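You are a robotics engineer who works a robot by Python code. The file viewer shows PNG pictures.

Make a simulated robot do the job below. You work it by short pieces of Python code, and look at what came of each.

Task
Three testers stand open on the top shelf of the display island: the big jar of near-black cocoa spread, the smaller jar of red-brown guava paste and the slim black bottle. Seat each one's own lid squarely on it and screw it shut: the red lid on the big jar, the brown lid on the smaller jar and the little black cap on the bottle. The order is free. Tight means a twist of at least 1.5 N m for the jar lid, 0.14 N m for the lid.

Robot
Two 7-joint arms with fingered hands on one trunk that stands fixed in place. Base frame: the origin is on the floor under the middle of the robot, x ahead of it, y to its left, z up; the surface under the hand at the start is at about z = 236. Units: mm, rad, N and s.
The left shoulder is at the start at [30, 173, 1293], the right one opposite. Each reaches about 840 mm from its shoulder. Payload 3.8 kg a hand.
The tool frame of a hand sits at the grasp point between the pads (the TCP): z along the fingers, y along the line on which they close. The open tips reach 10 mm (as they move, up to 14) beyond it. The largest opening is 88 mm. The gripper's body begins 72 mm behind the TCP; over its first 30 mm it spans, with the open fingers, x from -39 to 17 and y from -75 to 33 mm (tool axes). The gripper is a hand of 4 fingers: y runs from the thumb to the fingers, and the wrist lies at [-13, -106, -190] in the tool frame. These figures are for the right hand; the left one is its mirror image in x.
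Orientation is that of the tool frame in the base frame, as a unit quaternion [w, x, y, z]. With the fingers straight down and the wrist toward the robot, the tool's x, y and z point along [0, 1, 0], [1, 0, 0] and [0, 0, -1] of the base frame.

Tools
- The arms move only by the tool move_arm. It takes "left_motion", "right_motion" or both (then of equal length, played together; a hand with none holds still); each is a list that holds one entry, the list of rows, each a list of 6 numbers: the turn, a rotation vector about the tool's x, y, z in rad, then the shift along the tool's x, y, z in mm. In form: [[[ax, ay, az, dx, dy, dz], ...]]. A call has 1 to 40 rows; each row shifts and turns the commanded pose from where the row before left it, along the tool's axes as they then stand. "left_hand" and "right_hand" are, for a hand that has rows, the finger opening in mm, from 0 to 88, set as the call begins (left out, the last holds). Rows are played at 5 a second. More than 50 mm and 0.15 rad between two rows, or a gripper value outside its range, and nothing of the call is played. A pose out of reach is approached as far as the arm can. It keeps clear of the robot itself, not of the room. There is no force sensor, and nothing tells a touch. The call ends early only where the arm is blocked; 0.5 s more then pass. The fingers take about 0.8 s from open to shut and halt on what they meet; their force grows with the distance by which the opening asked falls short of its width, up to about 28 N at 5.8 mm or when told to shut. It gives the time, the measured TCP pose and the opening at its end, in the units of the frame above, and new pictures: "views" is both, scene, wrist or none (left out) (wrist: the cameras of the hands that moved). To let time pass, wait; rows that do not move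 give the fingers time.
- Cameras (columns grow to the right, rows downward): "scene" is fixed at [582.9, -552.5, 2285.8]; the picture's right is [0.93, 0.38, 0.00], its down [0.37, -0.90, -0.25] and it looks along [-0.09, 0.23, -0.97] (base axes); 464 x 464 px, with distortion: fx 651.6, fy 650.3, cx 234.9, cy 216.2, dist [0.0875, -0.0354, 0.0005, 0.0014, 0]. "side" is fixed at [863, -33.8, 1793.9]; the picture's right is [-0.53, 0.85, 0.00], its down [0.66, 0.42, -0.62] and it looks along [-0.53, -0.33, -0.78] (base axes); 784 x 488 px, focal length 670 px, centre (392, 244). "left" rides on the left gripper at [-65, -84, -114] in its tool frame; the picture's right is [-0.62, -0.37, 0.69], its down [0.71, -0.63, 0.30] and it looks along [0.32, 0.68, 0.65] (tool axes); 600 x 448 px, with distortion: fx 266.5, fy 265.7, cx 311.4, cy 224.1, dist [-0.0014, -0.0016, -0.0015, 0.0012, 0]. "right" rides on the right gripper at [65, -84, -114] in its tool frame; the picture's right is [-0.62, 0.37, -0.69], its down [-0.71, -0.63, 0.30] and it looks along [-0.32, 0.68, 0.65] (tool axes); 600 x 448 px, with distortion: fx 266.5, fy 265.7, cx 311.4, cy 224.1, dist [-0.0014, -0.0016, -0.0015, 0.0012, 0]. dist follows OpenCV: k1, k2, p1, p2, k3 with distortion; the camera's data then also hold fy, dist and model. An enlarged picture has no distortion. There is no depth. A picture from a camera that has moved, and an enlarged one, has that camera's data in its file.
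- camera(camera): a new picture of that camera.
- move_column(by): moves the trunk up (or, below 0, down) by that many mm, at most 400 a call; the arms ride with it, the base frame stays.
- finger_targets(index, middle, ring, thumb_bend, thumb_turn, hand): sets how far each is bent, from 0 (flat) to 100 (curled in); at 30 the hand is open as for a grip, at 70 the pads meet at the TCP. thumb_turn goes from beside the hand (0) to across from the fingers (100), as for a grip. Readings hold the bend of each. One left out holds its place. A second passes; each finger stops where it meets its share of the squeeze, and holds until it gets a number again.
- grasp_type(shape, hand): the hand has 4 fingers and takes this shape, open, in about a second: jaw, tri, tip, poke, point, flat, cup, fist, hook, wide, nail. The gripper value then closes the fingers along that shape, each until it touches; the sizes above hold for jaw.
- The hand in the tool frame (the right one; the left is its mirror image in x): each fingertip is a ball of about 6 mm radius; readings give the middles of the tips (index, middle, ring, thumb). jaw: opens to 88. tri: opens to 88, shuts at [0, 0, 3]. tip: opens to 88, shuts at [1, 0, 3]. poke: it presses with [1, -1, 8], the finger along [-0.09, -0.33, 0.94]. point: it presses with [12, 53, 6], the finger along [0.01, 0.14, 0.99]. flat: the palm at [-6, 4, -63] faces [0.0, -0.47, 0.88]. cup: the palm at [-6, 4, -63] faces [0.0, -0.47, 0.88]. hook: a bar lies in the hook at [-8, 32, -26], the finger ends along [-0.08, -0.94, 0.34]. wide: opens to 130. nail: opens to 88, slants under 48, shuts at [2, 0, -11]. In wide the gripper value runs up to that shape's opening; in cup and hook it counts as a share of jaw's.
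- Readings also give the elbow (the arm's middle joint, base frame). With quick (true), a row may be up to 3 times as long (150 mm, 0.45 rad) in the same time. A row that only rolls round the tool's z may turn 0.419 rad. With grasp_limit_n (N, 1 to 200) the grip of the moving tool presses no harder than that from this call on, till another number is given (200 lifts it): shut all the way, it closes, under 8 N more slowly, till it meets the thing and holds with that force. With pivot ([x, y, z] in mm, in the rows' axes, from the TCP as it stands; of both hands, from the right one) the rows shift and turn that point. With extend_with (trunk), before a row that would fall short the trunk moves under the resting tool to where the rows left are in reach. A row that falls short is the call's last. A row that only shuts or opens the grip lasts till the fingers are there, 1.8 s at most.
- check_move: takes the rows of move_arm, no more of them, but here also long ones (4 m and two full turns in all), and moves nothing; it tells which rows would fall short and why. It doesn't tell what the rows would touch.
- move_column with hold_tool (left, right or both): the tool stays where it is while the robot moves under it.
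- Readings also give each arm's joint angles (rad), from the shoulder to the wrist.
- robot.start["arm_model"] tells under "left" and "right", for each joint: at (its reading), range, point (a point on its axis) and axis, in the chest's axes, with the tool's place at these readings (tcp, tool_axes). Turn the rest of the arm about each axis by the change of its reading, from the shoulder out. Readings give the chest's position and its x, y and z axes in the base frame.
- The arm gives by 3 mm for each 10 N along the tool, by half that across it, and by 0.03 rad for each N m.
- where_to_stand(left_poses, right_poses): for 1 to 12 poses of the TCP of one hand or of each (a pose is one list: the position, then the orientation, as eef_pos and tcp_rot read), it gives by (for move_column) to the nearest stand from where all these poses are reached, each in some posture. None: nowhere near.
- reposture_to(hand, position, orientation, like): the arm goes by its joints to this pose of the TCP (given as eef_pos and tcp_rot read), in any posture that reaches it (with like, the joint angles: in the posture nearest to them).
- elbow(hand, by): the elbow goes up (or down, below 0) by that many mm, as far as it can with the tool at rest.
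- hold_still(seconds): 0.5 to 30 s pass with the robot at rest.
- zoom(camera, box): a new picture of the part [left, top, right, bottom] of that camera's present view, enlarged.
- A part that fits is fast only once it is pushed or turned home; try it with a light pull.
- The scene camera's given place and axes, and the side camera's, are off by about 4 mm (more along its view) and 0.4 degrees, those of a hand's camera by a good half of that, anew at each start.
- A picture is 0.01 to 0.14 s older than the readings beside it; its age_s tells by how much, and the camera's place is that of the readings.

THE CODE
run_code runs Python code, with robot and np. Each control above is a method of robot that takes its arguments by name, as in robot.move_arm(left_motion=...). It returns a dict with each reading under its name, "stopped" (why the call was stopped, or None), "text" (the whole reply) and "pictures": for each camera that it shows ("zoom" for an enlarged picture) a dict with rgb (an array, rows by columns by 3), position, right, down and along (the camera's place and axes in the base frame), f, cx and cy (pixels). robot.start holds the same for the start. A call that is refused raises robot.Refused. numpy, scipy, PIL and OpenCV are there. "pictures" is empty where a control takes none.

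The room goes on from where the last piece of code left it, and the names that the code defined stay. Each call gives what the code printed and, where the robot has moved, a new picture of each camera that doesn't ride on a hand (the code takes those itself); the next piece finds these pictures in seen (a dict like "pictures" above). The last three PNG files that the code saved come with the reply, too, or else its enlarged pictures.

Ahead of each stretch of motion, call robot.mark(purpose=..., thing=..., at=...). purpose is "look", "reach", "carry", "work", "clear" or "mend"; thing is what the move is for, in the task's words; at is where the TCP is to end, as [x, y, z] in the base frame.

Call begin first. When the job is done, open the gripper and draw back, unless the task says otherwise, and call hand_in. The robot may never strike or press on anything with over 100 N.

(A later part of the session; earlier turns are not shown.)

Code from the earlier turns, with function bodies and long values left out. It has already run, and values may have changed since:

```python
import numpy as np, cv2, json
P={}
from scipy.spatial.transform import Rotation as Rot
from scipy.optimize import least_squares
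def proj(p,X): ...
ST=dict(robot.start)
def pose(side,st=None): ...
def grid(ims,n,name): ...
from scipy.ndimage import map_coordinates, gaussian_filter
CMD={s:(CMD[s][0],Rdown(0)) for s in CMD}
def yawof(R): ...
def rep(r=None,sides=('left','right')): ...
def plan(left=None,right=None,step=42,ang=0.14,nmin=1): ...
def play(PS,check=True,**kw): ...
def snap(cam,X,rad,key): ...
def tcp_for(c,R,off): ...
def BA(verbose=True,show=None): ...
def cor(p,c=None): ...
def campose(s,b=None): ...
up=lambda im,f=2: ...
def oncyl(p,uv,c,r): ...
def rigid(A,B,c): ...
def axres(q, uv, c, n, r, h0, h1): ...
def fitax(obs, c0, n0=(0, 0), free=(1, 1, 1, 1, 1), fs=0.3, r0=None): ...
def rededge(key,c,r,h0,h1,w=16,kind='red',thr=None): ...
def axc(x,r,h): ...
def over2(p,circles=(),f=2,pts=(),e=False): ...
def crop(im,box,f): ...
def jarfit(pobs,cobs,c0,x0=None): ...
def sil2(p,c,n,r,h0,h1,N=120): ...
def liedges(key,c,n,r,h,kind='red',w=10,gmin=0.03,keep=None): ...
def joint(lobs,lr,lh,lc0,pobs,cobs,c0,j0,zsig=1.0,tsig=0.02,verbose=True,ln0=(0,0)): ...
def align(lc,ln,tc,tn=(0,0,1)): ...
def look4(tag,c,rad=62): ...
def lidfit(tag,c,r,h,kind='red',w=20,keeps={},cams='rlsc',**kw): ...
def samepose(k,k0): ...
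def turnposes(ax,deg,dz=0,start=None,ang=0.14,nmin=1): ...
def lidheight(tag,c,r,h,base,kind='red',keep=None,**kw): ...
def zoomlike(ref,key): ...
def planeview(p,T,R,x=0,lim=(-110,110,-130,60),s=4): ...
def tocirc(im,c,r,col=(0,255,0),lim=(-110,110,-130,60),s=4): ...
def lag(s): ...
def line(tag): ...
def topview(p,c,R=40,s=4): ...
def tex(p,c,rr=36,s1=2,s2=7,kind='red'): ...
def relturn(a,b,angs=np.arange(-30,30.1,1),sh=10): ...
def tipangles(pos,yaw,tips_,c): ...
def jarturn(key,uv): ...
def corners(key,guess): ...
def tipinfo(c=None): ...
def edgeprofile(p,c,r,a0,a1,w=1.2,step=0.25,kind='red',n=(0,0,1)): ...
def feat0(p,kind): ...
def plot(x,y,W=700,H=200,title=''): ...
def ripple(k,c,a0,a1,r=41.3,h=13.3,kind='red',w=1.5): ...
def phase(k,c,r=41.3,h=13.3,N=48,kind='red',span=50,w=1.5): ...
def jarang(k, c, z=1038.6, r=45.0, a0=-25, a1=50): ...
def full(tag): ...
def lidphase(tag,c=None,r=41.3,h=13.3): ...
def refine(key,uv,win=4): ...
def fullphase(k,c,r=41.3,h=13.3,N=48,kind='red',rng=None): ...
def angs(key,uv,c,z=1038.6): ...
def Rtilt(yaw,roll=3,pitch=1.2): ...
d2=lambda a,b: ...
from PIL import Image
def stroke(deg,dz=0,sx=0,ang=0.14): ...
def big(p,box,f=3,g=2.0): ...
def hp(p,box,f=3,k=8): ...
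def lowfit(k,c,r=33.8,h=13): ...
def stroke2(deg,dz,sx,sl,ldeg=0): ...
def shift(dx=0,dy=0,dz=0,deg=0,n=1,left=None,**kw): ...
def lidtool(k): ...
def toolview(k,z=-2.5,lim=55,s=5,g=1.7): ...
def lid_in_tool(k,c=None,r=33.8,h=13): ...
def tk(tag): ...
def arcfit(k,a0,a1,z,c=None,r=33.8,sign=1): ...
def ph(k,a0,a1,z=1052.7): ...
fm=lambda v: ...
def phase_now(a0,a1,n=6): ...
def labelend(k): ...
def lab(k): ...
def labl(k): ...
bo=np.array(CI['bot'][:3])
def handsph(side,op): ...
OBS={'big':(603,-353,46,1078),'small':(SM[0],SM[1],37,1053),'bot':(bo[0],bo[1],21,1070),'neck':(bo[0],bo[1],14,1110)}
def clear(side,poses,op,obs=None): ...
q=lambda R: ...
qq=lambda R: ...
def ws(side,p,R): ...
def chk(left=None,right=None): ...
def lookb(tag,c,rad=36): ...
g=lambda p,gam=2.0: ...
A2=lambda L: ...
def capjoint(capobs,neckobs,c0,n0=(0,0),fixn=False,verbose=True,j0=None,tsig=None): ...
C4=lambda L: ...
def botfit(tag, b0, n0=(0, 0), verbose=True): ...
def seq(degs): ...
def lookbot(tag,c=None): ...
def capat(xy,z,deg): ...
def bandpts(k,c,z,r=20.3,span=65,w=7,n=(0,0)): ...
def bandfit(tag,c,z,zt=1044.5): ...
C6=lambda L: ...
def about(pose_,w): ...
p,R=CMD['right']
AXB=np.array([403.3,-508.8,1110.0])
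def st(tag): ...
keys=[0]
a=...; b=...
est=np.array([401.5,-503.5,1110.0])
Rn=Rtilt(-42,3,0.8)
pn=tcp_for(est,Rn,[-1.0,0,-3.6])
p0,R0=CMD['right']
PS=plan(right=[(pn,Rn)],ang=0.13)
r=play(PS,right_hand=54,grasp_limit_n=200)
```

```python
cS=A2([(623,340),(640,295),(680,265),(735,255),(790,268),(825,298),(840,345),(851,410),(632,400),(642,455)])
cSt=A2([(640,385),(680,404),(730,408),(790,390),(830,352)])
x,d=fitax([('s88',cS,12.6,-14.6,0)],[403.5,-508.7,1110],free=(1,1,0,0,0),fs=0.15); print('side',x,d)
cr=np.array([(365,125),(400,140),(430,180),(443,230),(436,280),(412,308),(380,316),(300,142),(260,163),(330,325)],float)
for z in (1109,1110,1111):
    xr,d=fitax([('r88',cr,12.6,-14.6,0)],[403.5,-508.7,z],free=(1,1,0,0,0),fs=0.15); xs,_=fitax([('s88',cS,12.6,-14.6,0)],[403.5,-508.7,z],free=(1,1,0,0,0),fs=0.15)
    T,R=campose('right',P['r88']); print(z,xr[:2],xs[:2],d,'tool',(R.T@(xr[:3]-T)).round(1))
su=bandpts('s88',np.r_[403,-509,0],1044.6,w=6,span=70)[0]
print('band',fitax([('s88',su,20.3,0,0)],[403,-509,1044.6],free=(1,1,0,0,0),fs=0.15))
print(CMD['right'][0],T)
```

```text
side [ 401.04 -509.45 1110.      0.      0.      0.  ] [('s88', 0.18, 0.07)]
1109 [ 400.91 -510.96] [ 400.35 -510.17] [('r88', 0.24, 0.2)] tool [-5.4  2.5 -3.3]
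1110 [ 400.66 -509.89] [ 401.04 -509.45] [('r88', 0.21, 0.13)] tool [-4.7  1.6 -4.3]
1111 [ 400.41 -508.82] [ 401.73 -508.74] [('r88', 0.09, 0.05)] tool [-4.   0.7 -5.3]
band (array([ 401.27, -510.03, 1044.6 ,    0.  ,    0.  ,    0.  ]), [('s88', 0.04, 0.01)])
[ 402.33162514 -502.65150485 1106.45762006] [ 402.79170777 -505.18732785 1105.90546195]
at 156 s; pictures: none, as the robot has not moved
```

```python
p,R=CMD['right']; pn=p+R[:,0]*[1,1,0]*(-4.6)+R[:,1]*[1,1,0]*2.2+[0,0,0.0]
AXB=np.array([400.9,-508.6,1110.2]); AX=AXB
robot.mark(purpose='work',thing='little black cap: tighten it',at=[float(v) for v in pn])
r=play({'right':[(pn,R)]*5},right_hand=0); st('closed'); snap('right',AXB-[0,0,8],30,'q0'); snap('side',AXB-[0,0,25],30,'w0'); keys=[0]
for i,(deg,dx,dz) in enumerate([(-10,-0.8,-2.5),(-5,-0.6,0)],1):
    t_=np.array(ST['right_fingertips'])
    if t_[3][0]>2.5 or t_[0][1]<10.5: break
    r=shift(dx=dx,dz=dz,deg=deg,n=2 if deg<-8 else 1); a,b=st('yaw %.0f'%yawof(CMD['right'][1])); snap('right',AXB-[0,0,8],30,'q%d'%i); snap('side',AXB-[0,0,25],30,'w%d'%i); keys.append(i)
    if (a+b)/2>0.3: break
grid([g(P[k+str(i)],1.8)[:, (0 if k=='q' else 100):(600 if k=='q' else 700)] for i in keys for k in 'qw'],2,'g1.png')
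```

```text
closed R [ 0.5 -1.1  0.7] [-0.    -0.001 -0.001] L [-1.   0.1  0.2] [-0.    -0.004 -0.004] | Nm R -0.06 L 0.07 [60.0, 63.0, 63.0, 60.0, 100.0] [58.0, 57.0, 58.0, 55.0, 100.0]
     err tool [-0.4  1.1 -0.7] tips [[4.5, 16.8, 4.0], [-8.8, 12.7, 4.2], [-22.7, 13.8, -0.1], [0.5, -19.2, 3.1]] L tips [[-5.9, 19.6, 3.0], [9.0, 19.7, 2.6], [22.1, 19.6, 0.1], [-0.3, -24.7, 1.9]]
yaw -52 R [-0.4 -1.8  2. ] [ 0.001 -0.004  0.002] L [-0.9 -0.6  0. ] [-0.    -0.004 -0.004] | Nm R 0.03 L 0.07 [62.0, 64.0, 69.0, 60.0, 100.0] [58.0, 57.0, 58.0, 55.0, 100.0]
     err tool [-1.3  1.1 -2.1] tips [[8.7, 13.6, 3.0], [-10.2, 12.9, 2.6], [-23.0, 7.7, 0.2], [-1.9, -15.1, 2.1]] L tips [[-5.9, 19.6, 3.0], [9.0, 19.7, 2.6], [22.1, 19.6, 0.1], [-0.3, -24.7, 1.9]]
yaw -57 R [-0.7 -0.7  2. ] [0.    0.    0.003] L [-1.   0.4  0.1] [-0.001 -0.003 -0.005] | Nm R 0.07 L 0.11 [62.0, 64.0, 69.0, 60.0, 100.0] [58.0, 57.0, 58.0, 55.0, 100.0]
     err tool [-0.8  0.2 -2.1] tips [[6.0, 15.1, 3.3], [-10.2, 12.9, 2.6], [-23.0, 7.7, 0.2], [-3.4, -14.8, 1.2]] L tips [[-5.6, 18.9, 3.3], [9.0, 19.7, 2.6], [22.1, 19.6, 0.1], [-0.3, -24.7, 1.9]]
at 159 s; pictures: scene, side, g1.png
```

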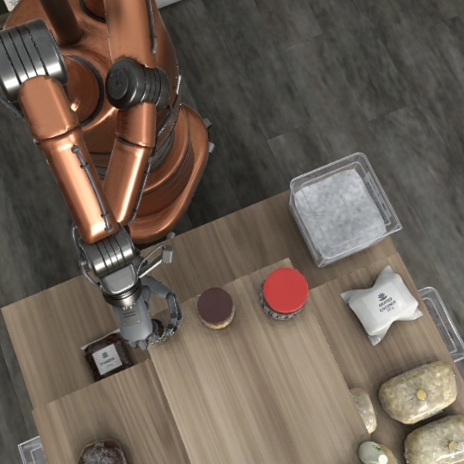

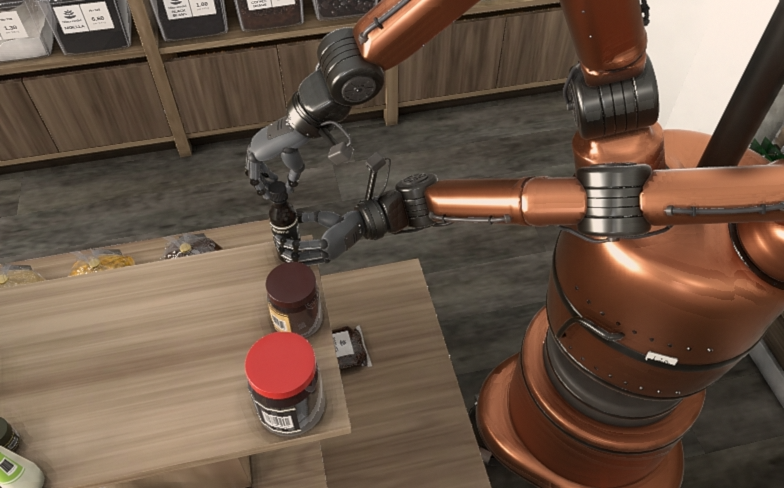

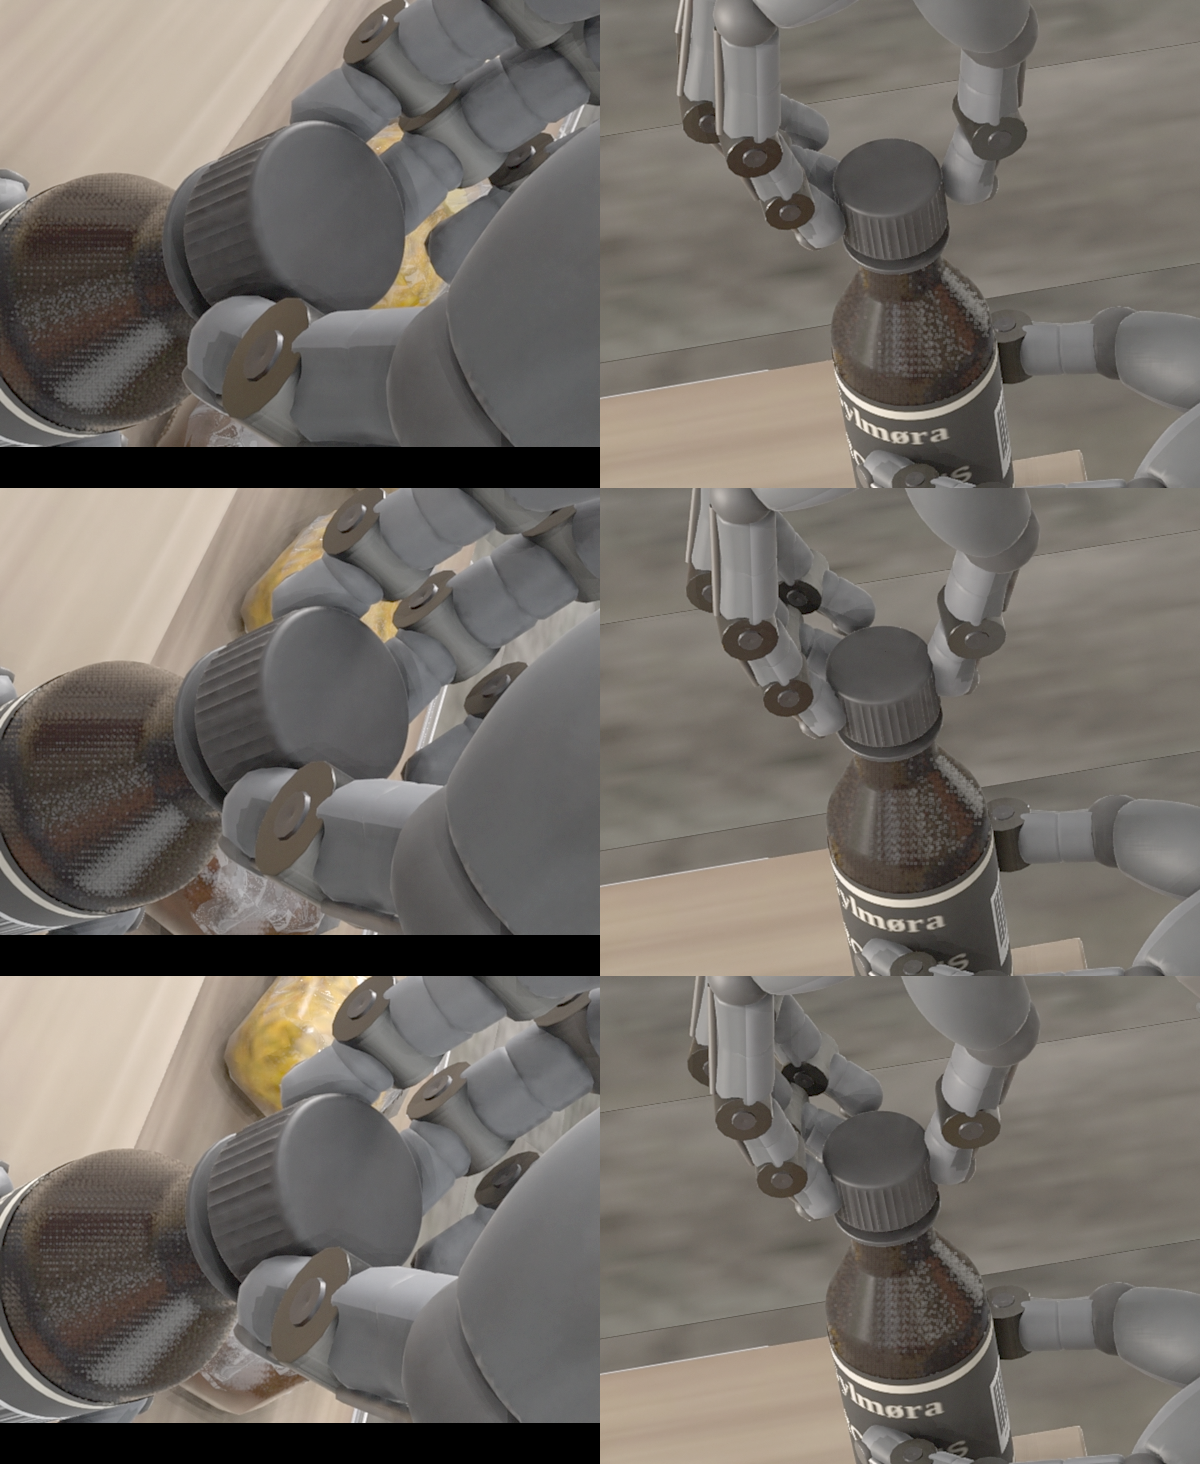

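```python
def rotdiff(ka,kb,box):
    # rotation of the left camera from picture ka to kb, by far features inside box (of ka); result about base axes
    a,b=P[ka],P[kb];ga=cv2.cvtColor(a['rgb'],cv2.COLOR_RGB2GRAY);gb=cv2.cvtColor(b['rgb'],cv2.COLOR_RGB2GRAY)
    m=np.zeros_like(ga);m[box[1]:box[3],box[0]:box[2]]=255
    pa=cv2.goodFeaturesToTrack(ga,150,0.03,6,mask=m)[:,0]
    Ka=lambda p,u:np.stack([(u[:,0]+0.5-p['cx'])/p['f'],(u[:,1]+0.5-p['cy'])/p['f'],np.ones(len(u))],1)
    ra=Ka(a,pa);init=np.stack([ra[:,0]*b['f']+b['cx']-0.5,ra[:,1]*b['f']+b['cy']-0.5],1).astype(np.float32)
    pb,ok,er=cv2.calcOpticalFlowPyrLK(ga,gb,pa,init.copy(),winSize=(21,21),maxLevel=3,flags=cv2.OPTFLOW_USE_INITIAL_FLOW)
    ok=ok[:,0]>0;rb=Ka(b,pb);ra/=np.linalg.norm(ra,axis=1)[:,None];rb/=np.linalg.norm(rb,axis=1)[:,None];ra,rb=ra[ok],rb[ok]
    s=least_squares(lambda v:(Rot.from_rotvec(v/1000).apply(rb)-ra).ravel()*1000,np.zeros(3),loss='cauchy',f_scale=0.15)
    M=np.stack([a['right'],a['down'],a['along']],1);sd=np.sqrt(np.diag(M@np.linalg.inv(s.jac.T@s.jac)@M.T))*np.median(abs(s.fun))*1.5
    return (M@s.x).round(2),sd.round(2),ok.sum()
def lsnap(k):
    b=robot.camera(camera='left')['pictures']['left'];b['cam']='left';P[k]=b
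lsnap('lf90')
Image.fromarray(up(P['lf90']['rgb'],2)).save('a.png')
snap('left',est-[0,0,8],24,'l90')
print(rotdiff('l88','l90',(10,10,170,260)))
print([k for k in P if k.endswith('_full') and P[k]['cam']=='left'][-12:])
```

```text
(array([ 0.54, -1.58, -2.08]), array([0.05, 0.02, 0.01]), np.int64(114))
['l84_full', 'l84w_full', 'l85_full', 'l85w_full', 'l86_full', 'l86w_full', 'lB86_full', 'l87_full', 'l87w_full', 'w3_full', 'l88_full', 'l90_full']
at 159 s; pictures: a.png
```

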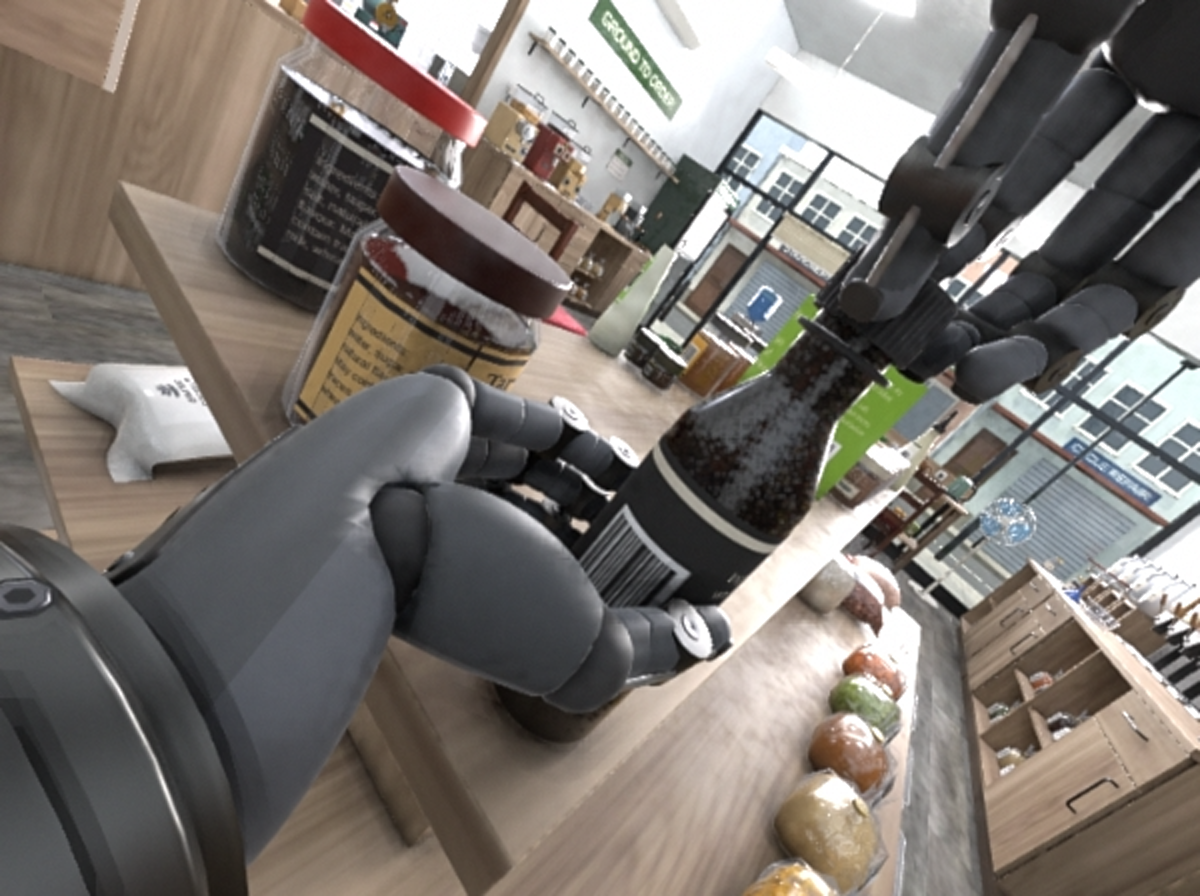

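```python
for k in ('l83','l84','l85','l86','l87','w3','l90'):
    try: print(k,rotdiff('l88',k,(10,10,170,260)))
    except Exception as ex: print(k,ex)
def ribs(k,c,z0=-11,z1=-4):
    p=P[k];q=cor(p);cam=np.array(q['position']);a=np.arctan2(cam[1]-c[1],cam[0]-c[0]);im=p['rgb'].astype(float).mean(2)
    t=a+np.radians(np.arange(-40,40,0.25));v=0
    for z in np.linspace(z0,z1,15):
        X=np.stack([c[0]+12.6*np.cos(t),c[1]+12.6*np.sin(t),np.full_like(t,c[2]+z)],1);u=proj(q,X)-0.5;v=v+map_coordinates(im,[u[:,1],u[:,0]],order=1)/15
    v=v-gaussian_filter(v,24);w=np.hanning(len(t));sp={N:(v*w*np.exp(1j*N*t)).sum()/w.sum()*2 for N in range(24,61)}
    return sp
def capside(k,c):
    for w in (14,6):
        o=liedges(k,c,[0,0,1],12.6,14.6,'dark',w=w,gmin=0.8)
        x,d=fitax([(k,o,12.6,-14.6,0)],c,free=(1,1,0,0,0),fs=0.1);c=x[:3]
    return c,d
for k in ('s88','w0','w1','w2'):
    c,d=capside(k,np.array([400.8,-510,1110.2])); sp=ribs(k,c); N=max(sp,key=lambda n:abs(sp[n])); print(k,c,d,N,round(abs(sp[N]),1),round(np.degrees(np.angle(sp[36]))/36%10,1))
```

```text
l83 (array([16.51, 35.99,  1.05]), array([0.82, 0.31, 0.1 ]), np.int64(78))
l84 (array([-0.54, -4.02,  0.9 ]), array([0.15, 0.06, 0.02]), np.int64(92))
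l85 (array([-1.23, -0.62,  0.02]), array([0.23, 0.09, 0.03]), np.int64(89))
l86 (array([ 0.82, -0.92,  0.44]), array([0.59, 0.23, 0.06]), np.int64(80))
l87 (array([ 0.32, -0.8 , -0.48]), array([0.12, 0.04, 0.01]), np.int64(94))
w3 (array([-0.83, -4.24, -1.68]), array([0.26, 0.1 , 0.03]), np.int64(78))
l90 (array([ 0.54, -1.58, -2.08]), array([0.05, 0.02, 0.01]), np.int64(114))
s88 [ 401.1  -509.21 1110.2 ] [('s88', 0.1, 0.01)] 38 5.2 3.1
w0 [ 401.07 -507.55 1110.2 ] [('w0', 0.13, -0.02)] 38 6.0 3.1
w1 [ 402.02 -509.24 1110.2 ] [('w1', 0.21, -0.09)] 38 6.0 3.5
w2 [ 401.65 -510.35 1110.2 ] [('w2', 0.3, -0.02)] 38 5.9 2.3
at 159 s; pictures: none, as the robot has not moved
```

```python
def tq(k):
    snap('left',est-[0,0,8],24,k); v,sd,n=rotdiff('l88',k,(10,10,170,260)); t=-(v[2]-0.2)/30; print('     left wrist by camera: %.3f N m'%t,v,n); return t
keys=[]
for i in range(3,7):
    r=shift(dx=-0.9,dz=-0.3,deg=-5,n=1); a,b=st('yaw %.0f'%yawof(CMD['right'][1])); t=tq('lt%d'%i); snap('right',AXB-[0,0,8],30,'q%d'%i); snap('side',AXB-[0,0,25],30,'w%d'%i); keys.append(i)
    t_=np.array(ST['right_fingertips'])
    if t>0.2 or t_[3][0]>1.5 or t_[0][1]<10.5 or t_[3][1]>-12: break
grid([g(P[k+str(i)],1.8)[:, (0 if k=='q' else 100):(600 if k=='q' else 700)] for i in keys for k in 'qw'],2,'g1.png')
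```

```text
yaw -62 R [ 0.4 -0.3  2.3] [-0.    -0.004  0.011] L [0.7 1.7 0.1] [-0.001 -0.002 -0.005] | Nm R 0.34 L 0.13 [62.0, 64.0, 69.0, 60.0, 100.0] [58.0, 57.0, 58.0, 55.0, 100.0]
     err tool [ 0.3  0.5 -2.3] tips [[5.8, 15.1, 2.8], [-8.6, 11.7, 3.1], [-23.0, 7.7, 0.2], [-3.4, -14.8, 1.2]] L tips [[-5.3, 19.9, 3.1], [8.3, 20.5, 3.4], [22.1, 19.6, 0.1], [-0.3, -24.7, 1.9]]
     left wrist by camera: 0.157 N m [-0.34 -1.08 -4.5 ] 114
yaw -67 R [-0.2 -0.2  2.6] [-0.002 -0.004  0.01 ] L [-0.8  0.5  0.9] [-0.001 -0.003 -0.009] | Nm R 0.31 L 0.24 [62.0, 64.0, 69.0, 60.0, 100.0] [57.0, 57.0, 57.0, 55.0, 100.0]
     err tool [-0.1  0.2 -2.7] tips [[5.8, 15.1, 2.8], [-8.6, 11.7, 3.1], [-23.0, 7.7, 0.2], [-1.9, -14.6, 1.4]] L tips [[-3.3, 20.3, 2.9], [8.3, 20.5, 3.4], [23.1, 21.4, 0.0], [0.7, -25.0, 2.3]]
     left wrist by camera: 0.228 N m [-0.67 -2.95 -6.64] 114
at 160 s; pictures: scene, side, g1.png
```

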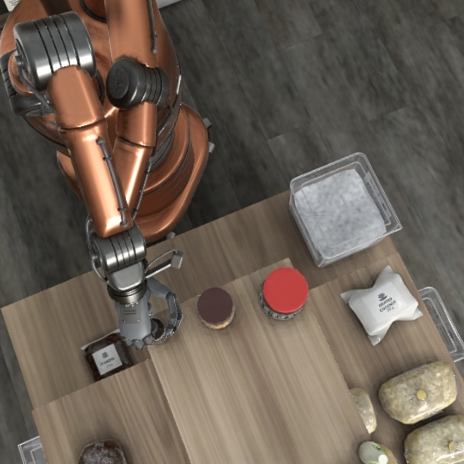

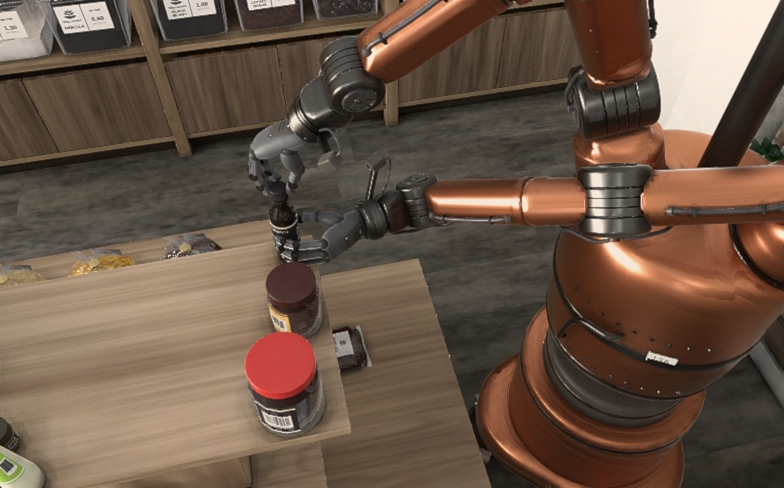

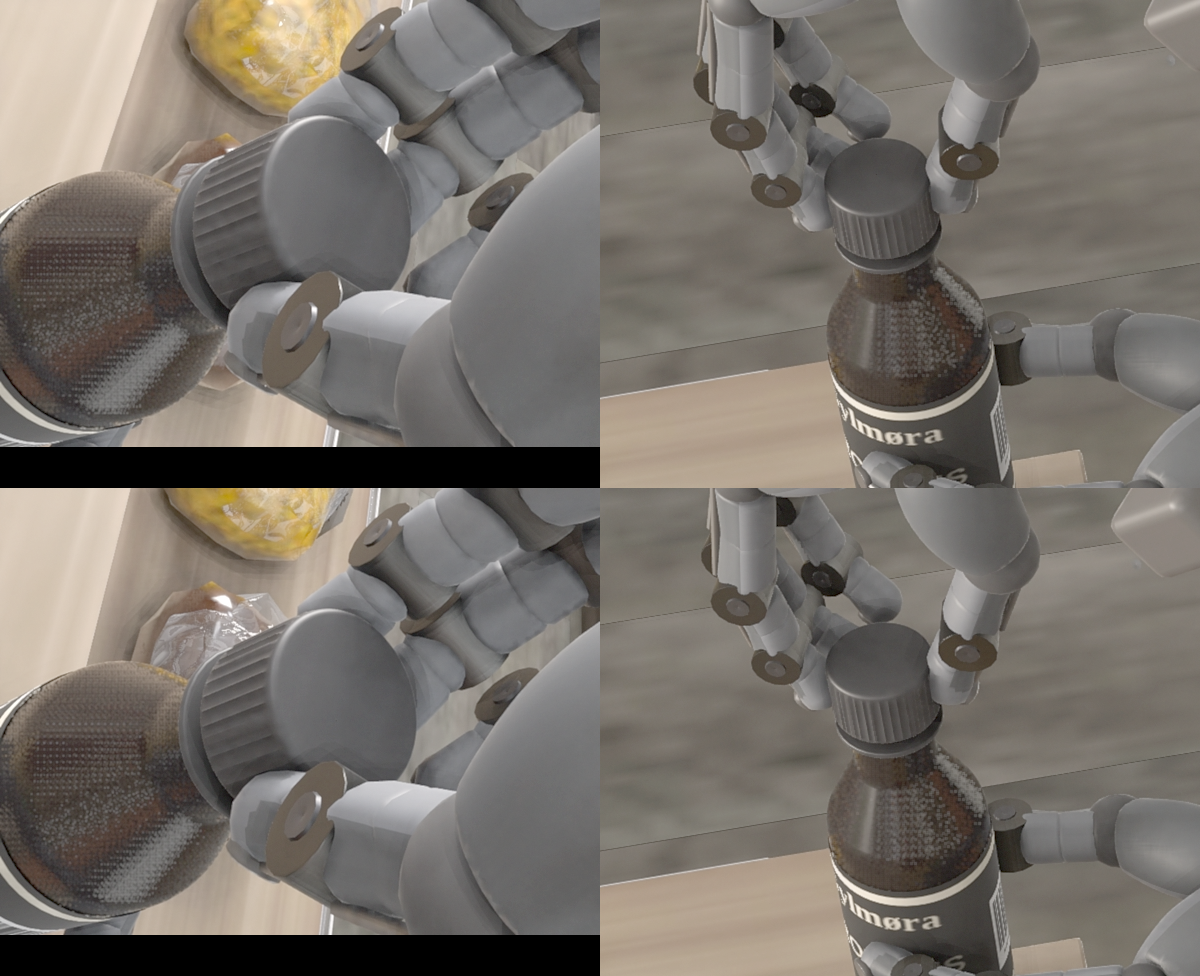

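```python
robot.mark(purpose='work',thing='little black cap: ease the twist off',at=[float(v) for v in CMD['right'][0]])
r=shift(dx=1.8,dz=1.5,deg=11,n=4); st('eased'); tq('lt7')
snap('right',AXB-[0,0,8],30,'q7'); snap('side',AXB-[0,0,60],42,'w7');snap('left',AXB-[0,0,80],40,'l91')
Image.fromarray(up(g(P['w7'],1.8),2)).save('a.png'); grid([g(P['q7'],1.8),g(P['l91'],1.5),crop(g(P['s70'],1.6),(420,130,680,330),2),crop(g(P['l70'],1.5),(130,80,390,280),2)],2,'g1.png')
```

```text
eased R [ 0.6 -1.3  2. ] [-0.003 -0.005  0.006] L [0.4 2.3 0.4] [-0.001 -0.002 -0.005] | Nm R 0.18 L 0.13 [61.0, 66.0, 69.0, 60.0, 100.0] [57.0, 57.0, 57.0, 55.0, 100.0]
     err tool [-0.1  1.4 -2. ] tips [[5.0, 16.1, 2.8], [-9.4, 11.3, 2.5], [-23.0, 7.7, 0.2], [2.1, -15.3, 2.1]] L tips [[-3.3, 20.3, 2.9], [8.3, 20.5, 3.4], [23.1, 21.4, 0.0], [-0.5, -24.6, 2.8]]
     left wrist by camera: 0.112 N m [-0.7  -2.01 -3.17] 114
at 162 s; pictures: scene, side, a.png, g1.png
```

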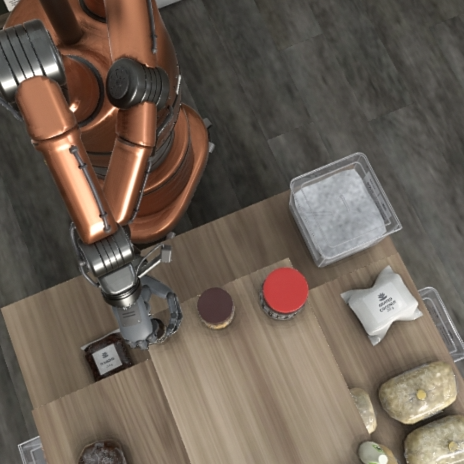

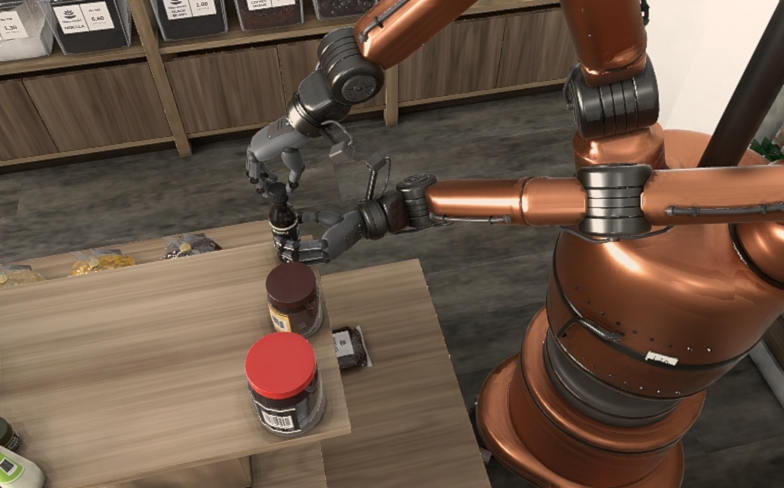

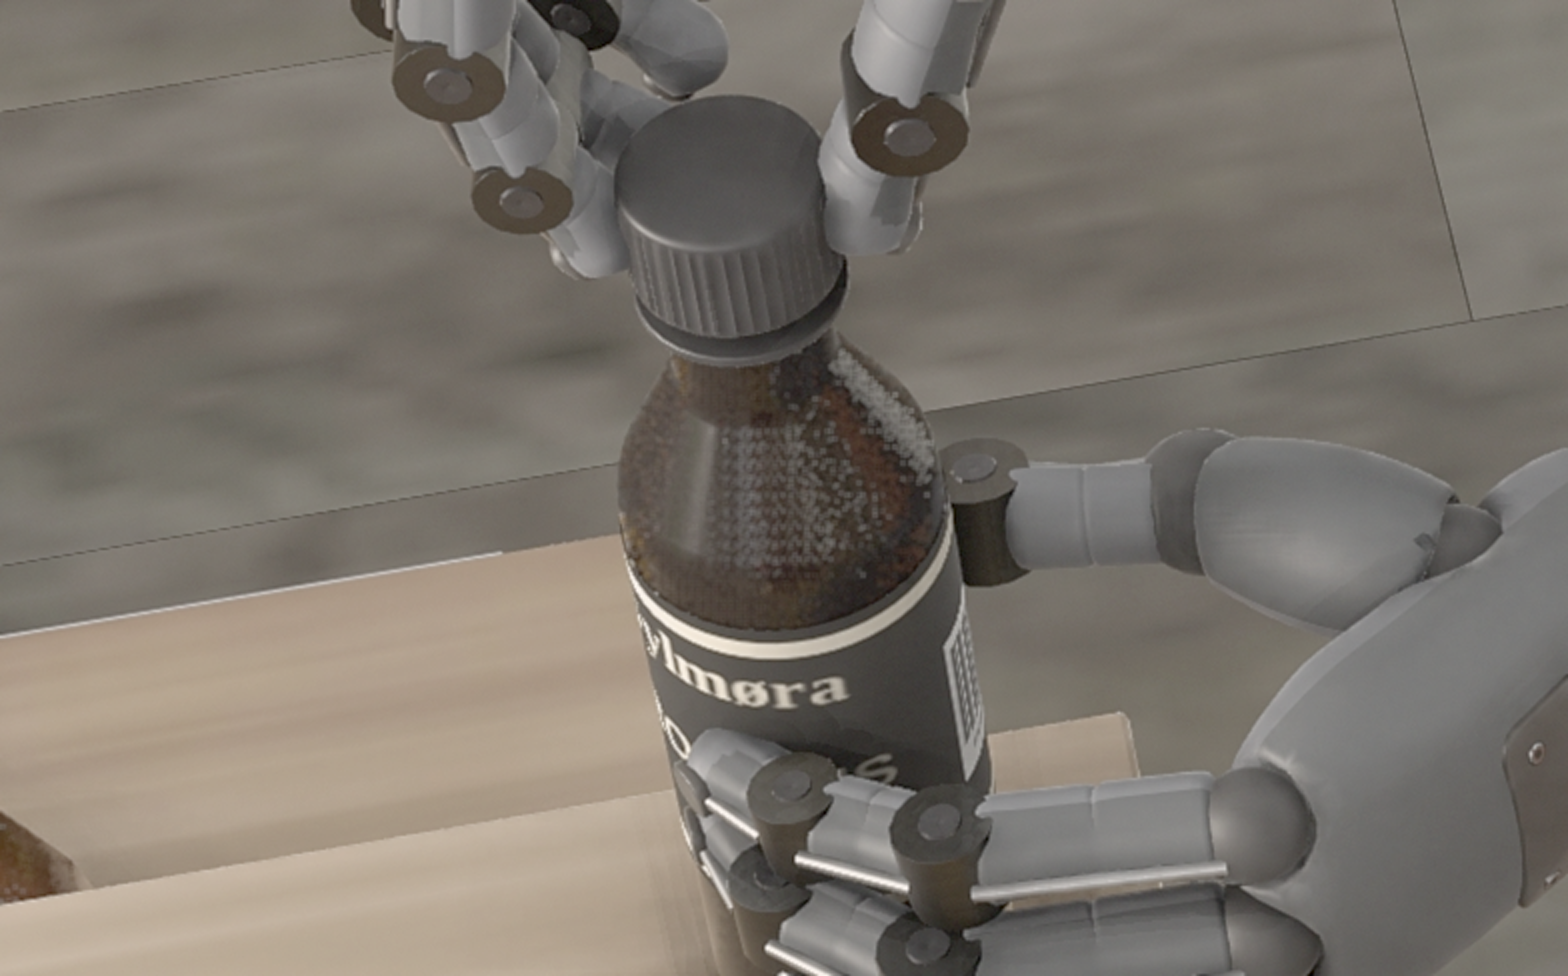

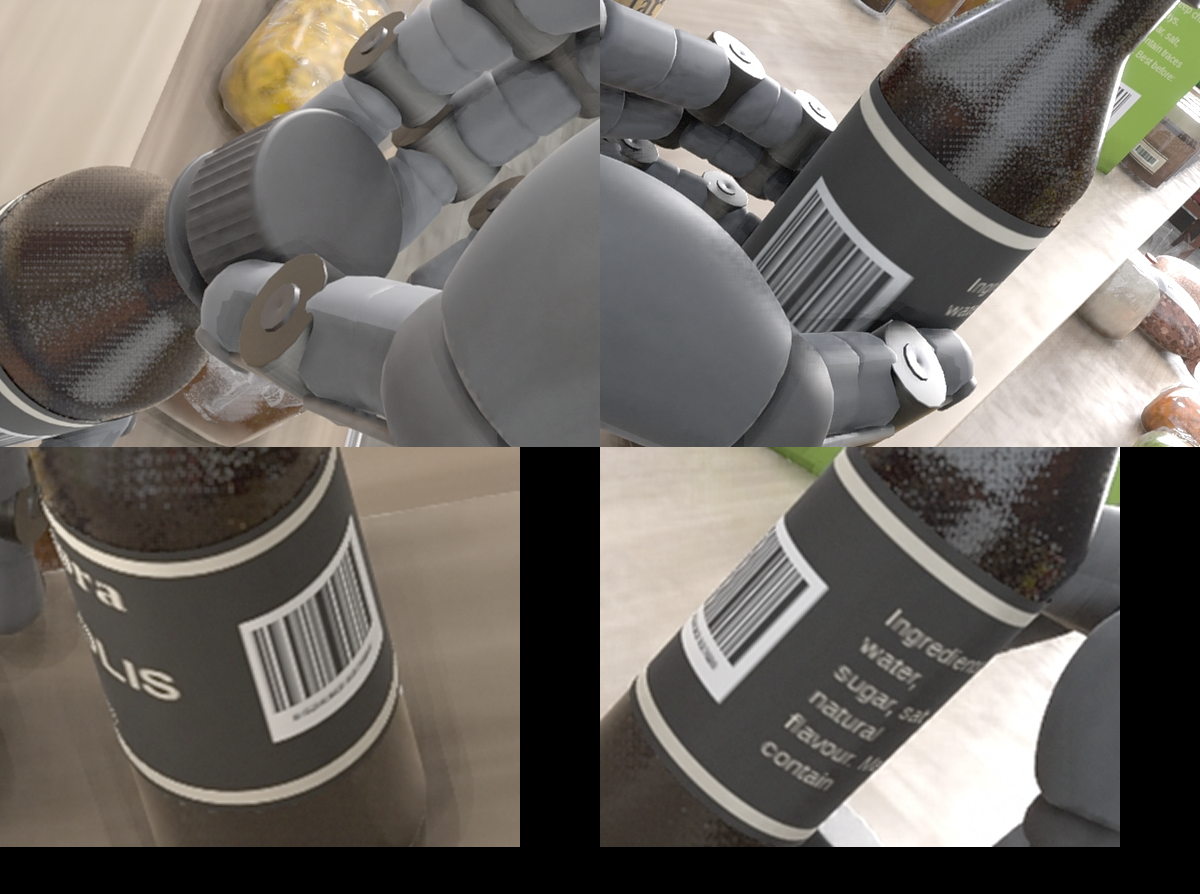

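```python
full('now')
cb=np.array([401.3,-510.0,0])
def hd(k,uv,c,r=20.3):
    X=oncyl(P[k],np.array([uv],float),np.array(c,float),r)[0]; return X.round(1), round(float(np.degrees(np.arctan2(X[1]-c[1],X[0]-c[0]))),1)
print('s70',hd('s70',(540,220),bo)); print('w7',hd('w7',(472,323),cb))
print('l70',hd('l70',(244,149),bo)); print('l91',hd('l91',(313,277),cb))
snap('side',np.r_[cb[:2],1040],70,'s110'); snap('left',np.r_[cb[:2],1040],95,'l110w')
grid([g(P['s70'],1.3),g(P['s110'],1.3),g(P['l70'],1.3),g(P['l110w'],1.3)],2,'g1.png')
grid([g(P['w7'],1.3),g(P['l91'],1.3)],2,'g2.png')
```

```text
now R [ 0.6 -1.3  2. ] [-0.003 -0.005  0.006] L [0.4 2.3 0.4] [-0.001 -0.002 -0.005] | Nm R 0.18 L 0.13 [61.0, 66.0, 69.0, 60.0, 100.0] [57.0, 57.0, 57.0, 55.0, 100.0]
     err tool [-0.1  1.4 -2. ] tips [[5.0, 16.1, 2.8], [-9.4, 11.3, 2.5], [-23.0, 7.7, 0.2], [2.1, -15.3, 2.1]]
    tips ang [ -41.  -96. -126.  119.] rad [17.4 15.7 25.2 14.7] z [1104.7 1104.1 1105.6 1104.6] lid in tool [ 1.  -0.6 -3.3] w 14.2 chest z 1161.9
s70 (array([ 486.1, -532.2, 1030.4]), 54.3)
w7 (array([ 398.4, -489.9, 1029.7]), 98.4)
l70 (array([ 463. , -531.7, 1030.5]), 123.5)
l91 (array([ 381.8, -504.3, 1032.7]), 163.7)
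at 162 s; pictures: g1.png, g2.png
```

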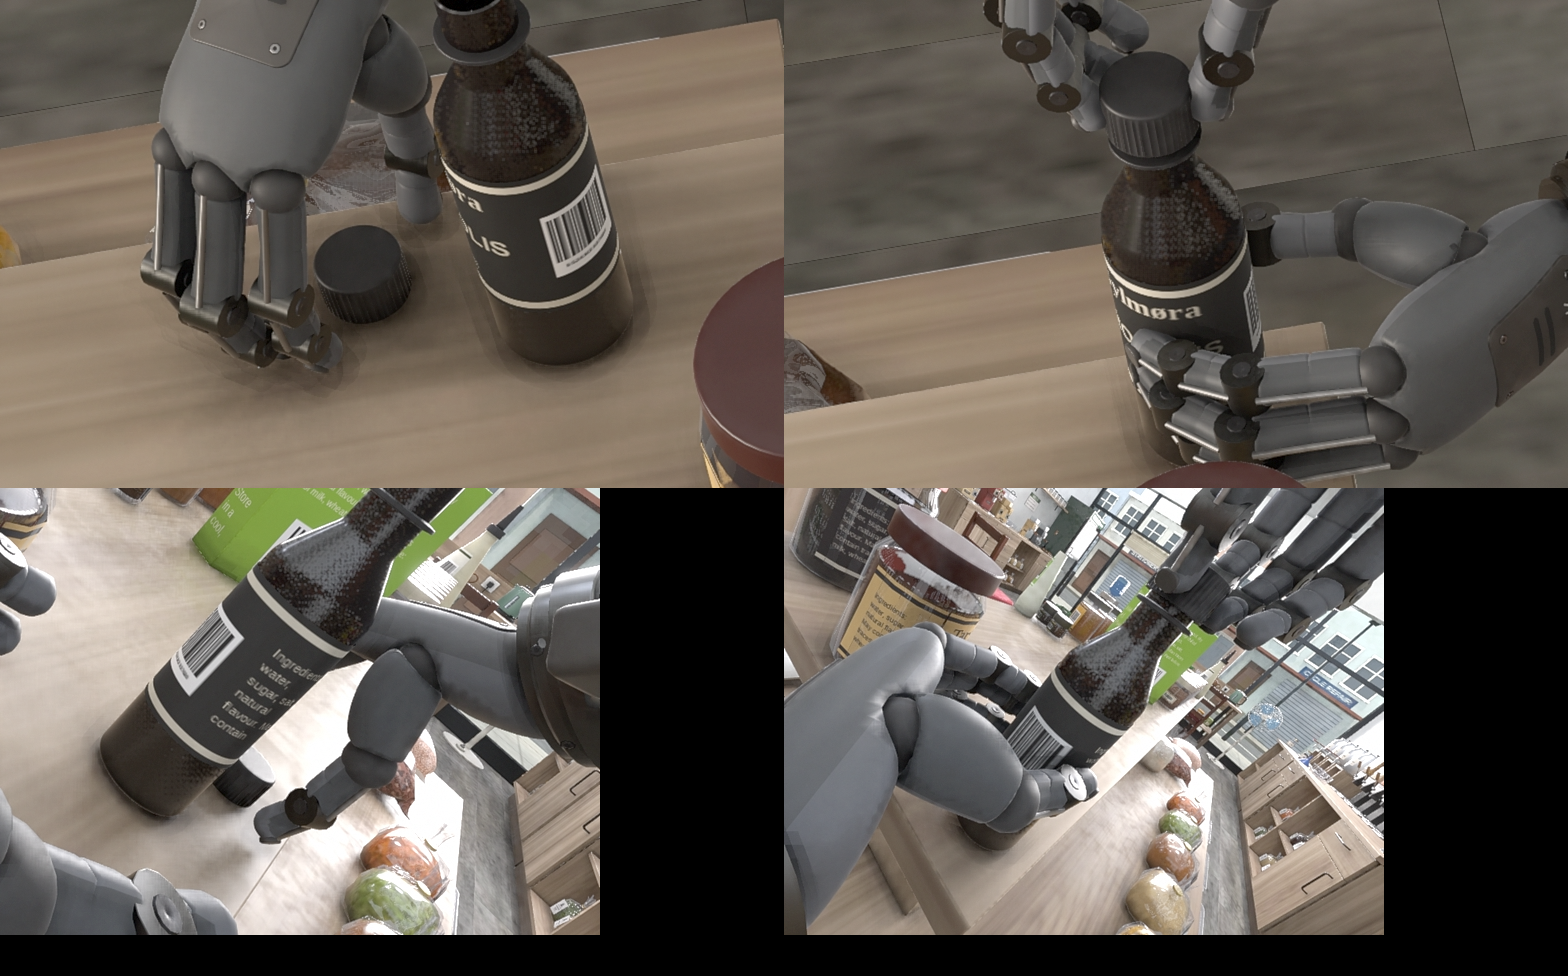

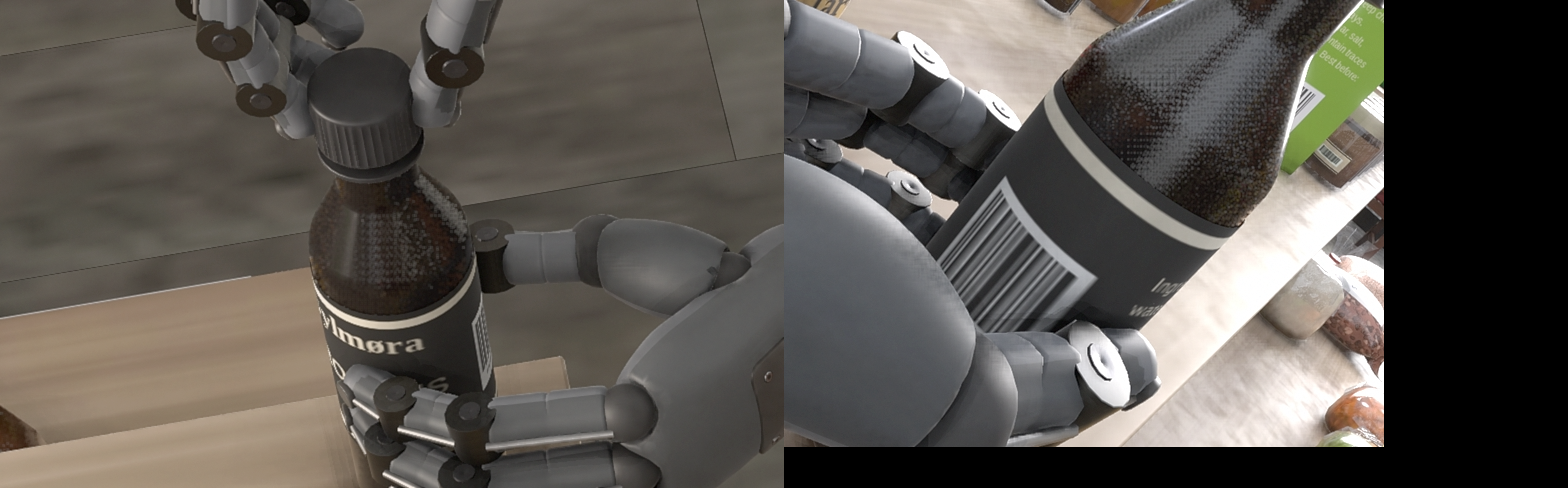

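```python
tq('l110'); tq('l110b')
print(OBS)
print(ST.keys())
lookbot('110')
```

```text
left wrist by camera: 0.114 N m [-0.95 -1.92 -3.23] 114
     left wrist by camera: 0.116 N m [-1.   -1.89 -3.27] 114
{'big': (603, -353, 46, 1078), 'small': (np.float64(490.5), np.float64(-426.0), 37, 1053), 'bot': (np.float64(474.24582175929055), np.float64(-548.6763370678368), 21, 1070), 'neck': (np.float64(474.24582175929055), np.float64(-548.6763370678368), 14, 1110)}
dict_keys(['stopped', 'text', 'time', 'left_eef_pos', 'left_tcp_rot', 'left_grip_width', 'left_shape', 'left_bend', 'left_fingertips', 'left_joint angles', 'left_elbow', 'right_eef_pos', 'right_tcp_rot', 'right_grip_width', 'right_shape', 'right_bend', 'right_fingertips', 'right_joint angles', 'right_elbow', 'trunk travel left (down, up)', 'chest position', 'chest axes', 'pictures', 'arm_model', "left joints allow a turn about the tool's z of", "right joints allow a turn about the tool's z of"])
at 162 s; pictures: g1.png
```

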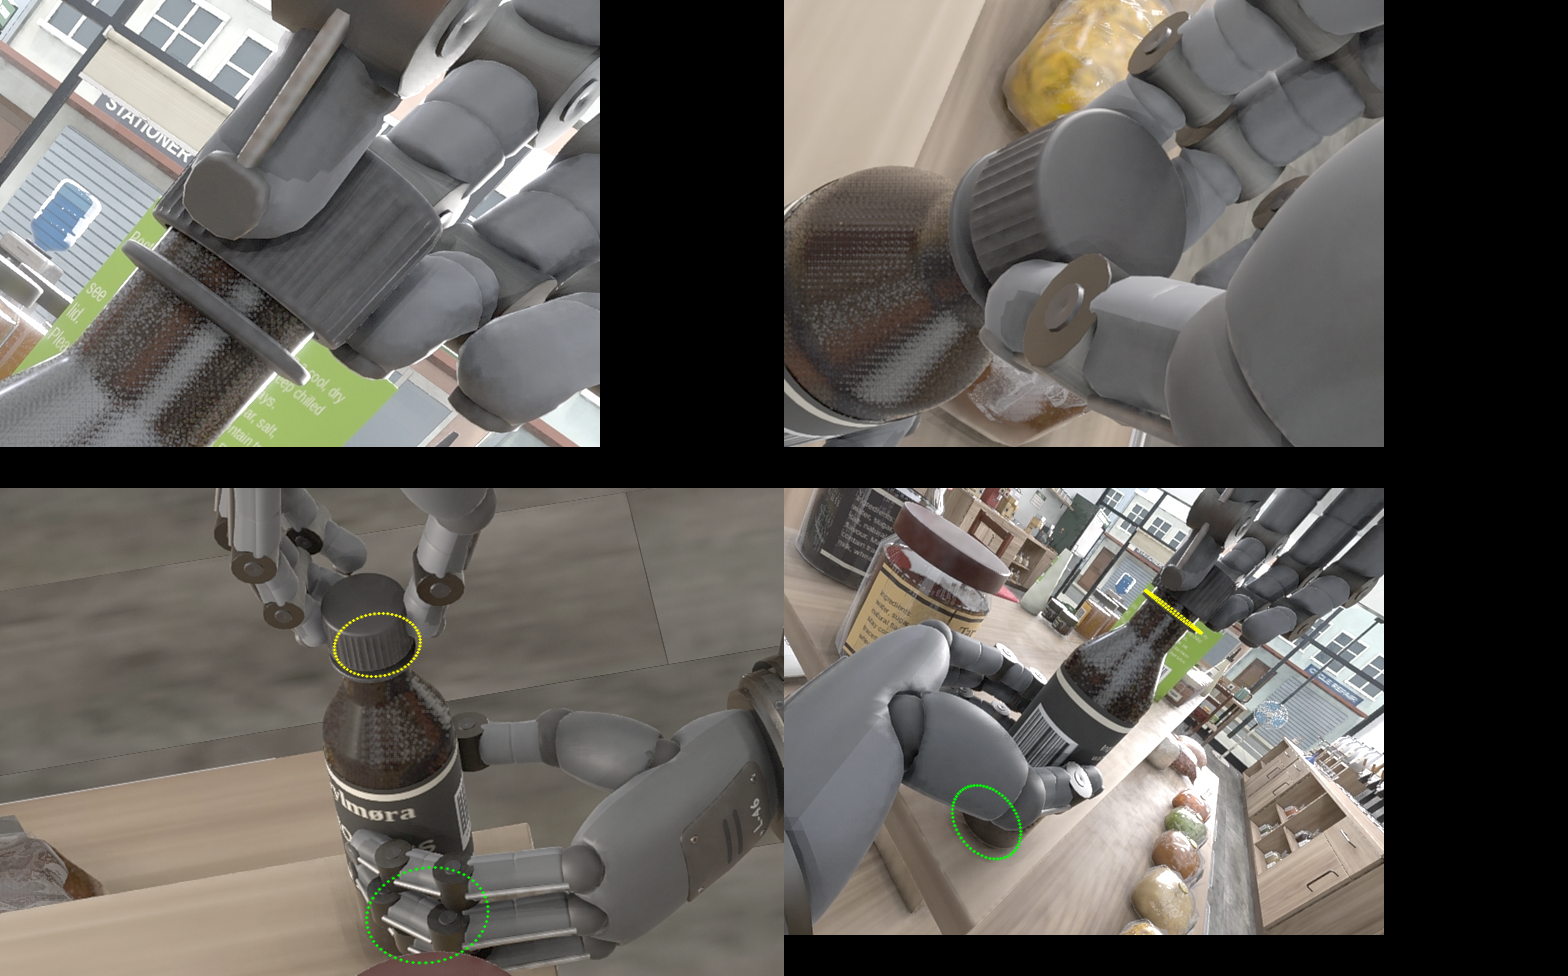

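```python
robot.mark(purpose='work',thing='little black cap',at=[400,-508,1105])
r=shift(deg=4,n=2)
full('ease'); tq('l111')
```

```text
ease R [0.2 0.3 1. ] [-0.003 -0.003  0.008] L [0.4 2.2 0.3] [-0.001 -0.002 -0.005] | Nm R 0.24 L 0.13 [61.0, 67.0, 69.0, 60.0, 100.0] [57.0, 56.0, 57.0, 55.0, 100.0]
     err tool [ 0.4 -0.1 -1. ] tips [[3.7, 15.9, 2.2], [-11.7, 10.3, 2.0], [-23.0, 7.7, 0.2], [3.8, -15.6, 2.3]]
    tips ang [ -38. -103. -125.  116.] rad [15.5 15.2 24.2 16.8] z [1104.2 1103.5 1104.6 1103.5] lid in tool [ 0.5  0.9 -4.3] w 14.2 chest z 1163.0
     left wrist by camera: 0.123 N m [-0.51 -2.14 -3.48] 114
at 162 s; pictures: scene, side, 1407_zoom.png
```

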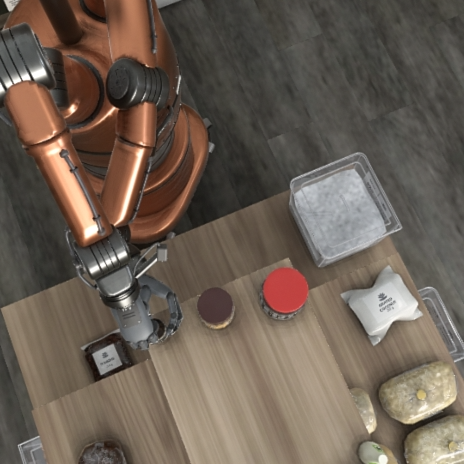

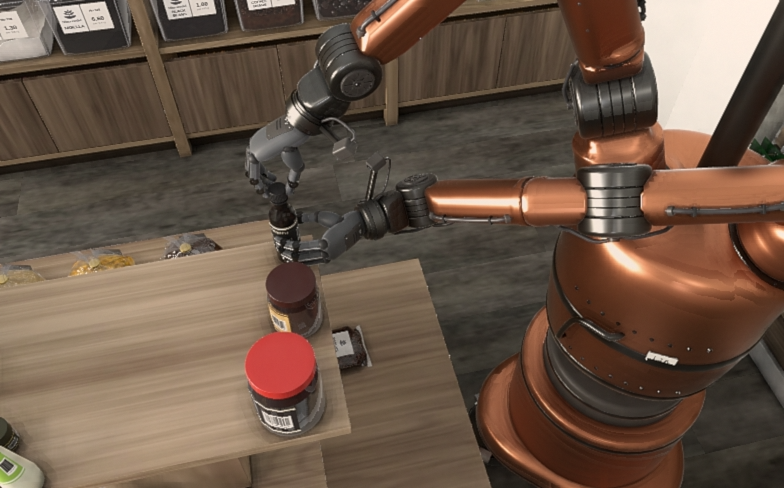

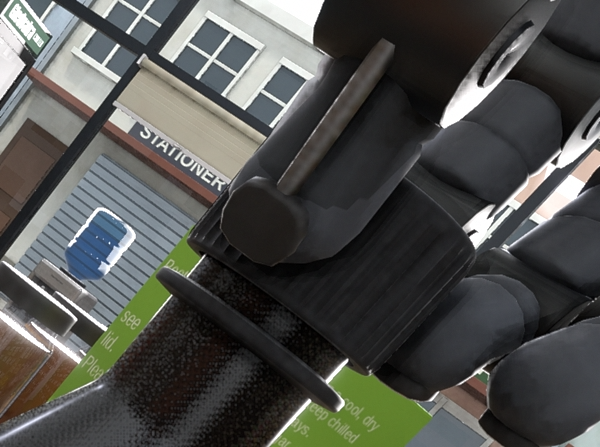

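```python
robot.mark(purpose='reach',thing='slim black bottle',at=[400,-508,1105])
r=shift(n=2,right_hand=38)
full('open'); tq('l112'); lookbot('112')
```

```text
open R [-0.3  0.2  1. ] [-0.006 -0.002  0.003] L [0.4 2.1 0.2] [-0.001 -0.002 -0.002] | Nm R 0.09 L 0.00 [53.0, 53.0, 53.0, 51.0, 100.0] [57.0, 57.0, 57.0, 55.0, 100.0]
     err tool [-0.  -0.3 -1.1] tips [[5.3, 25.3, 3.1], [-9.9, 24.3, 3.0], [-23.2, 24.9, -0.5], [1.0, -26.6, 1.9]]
    tips ang [-41. -76. -97. 127.] rad [24.8 25.5 33.8 27.6] z [1103.6 1102.9 1105.7 1103.5] lid in tool [ 0.9  1.1 -4.2] w 39.2 chest z 1163.0
     left wrist by camera: -0.001 N m [-0.47 -1.58  0.22] 114
at 164 s; pictures: scene, side, g1.png
```

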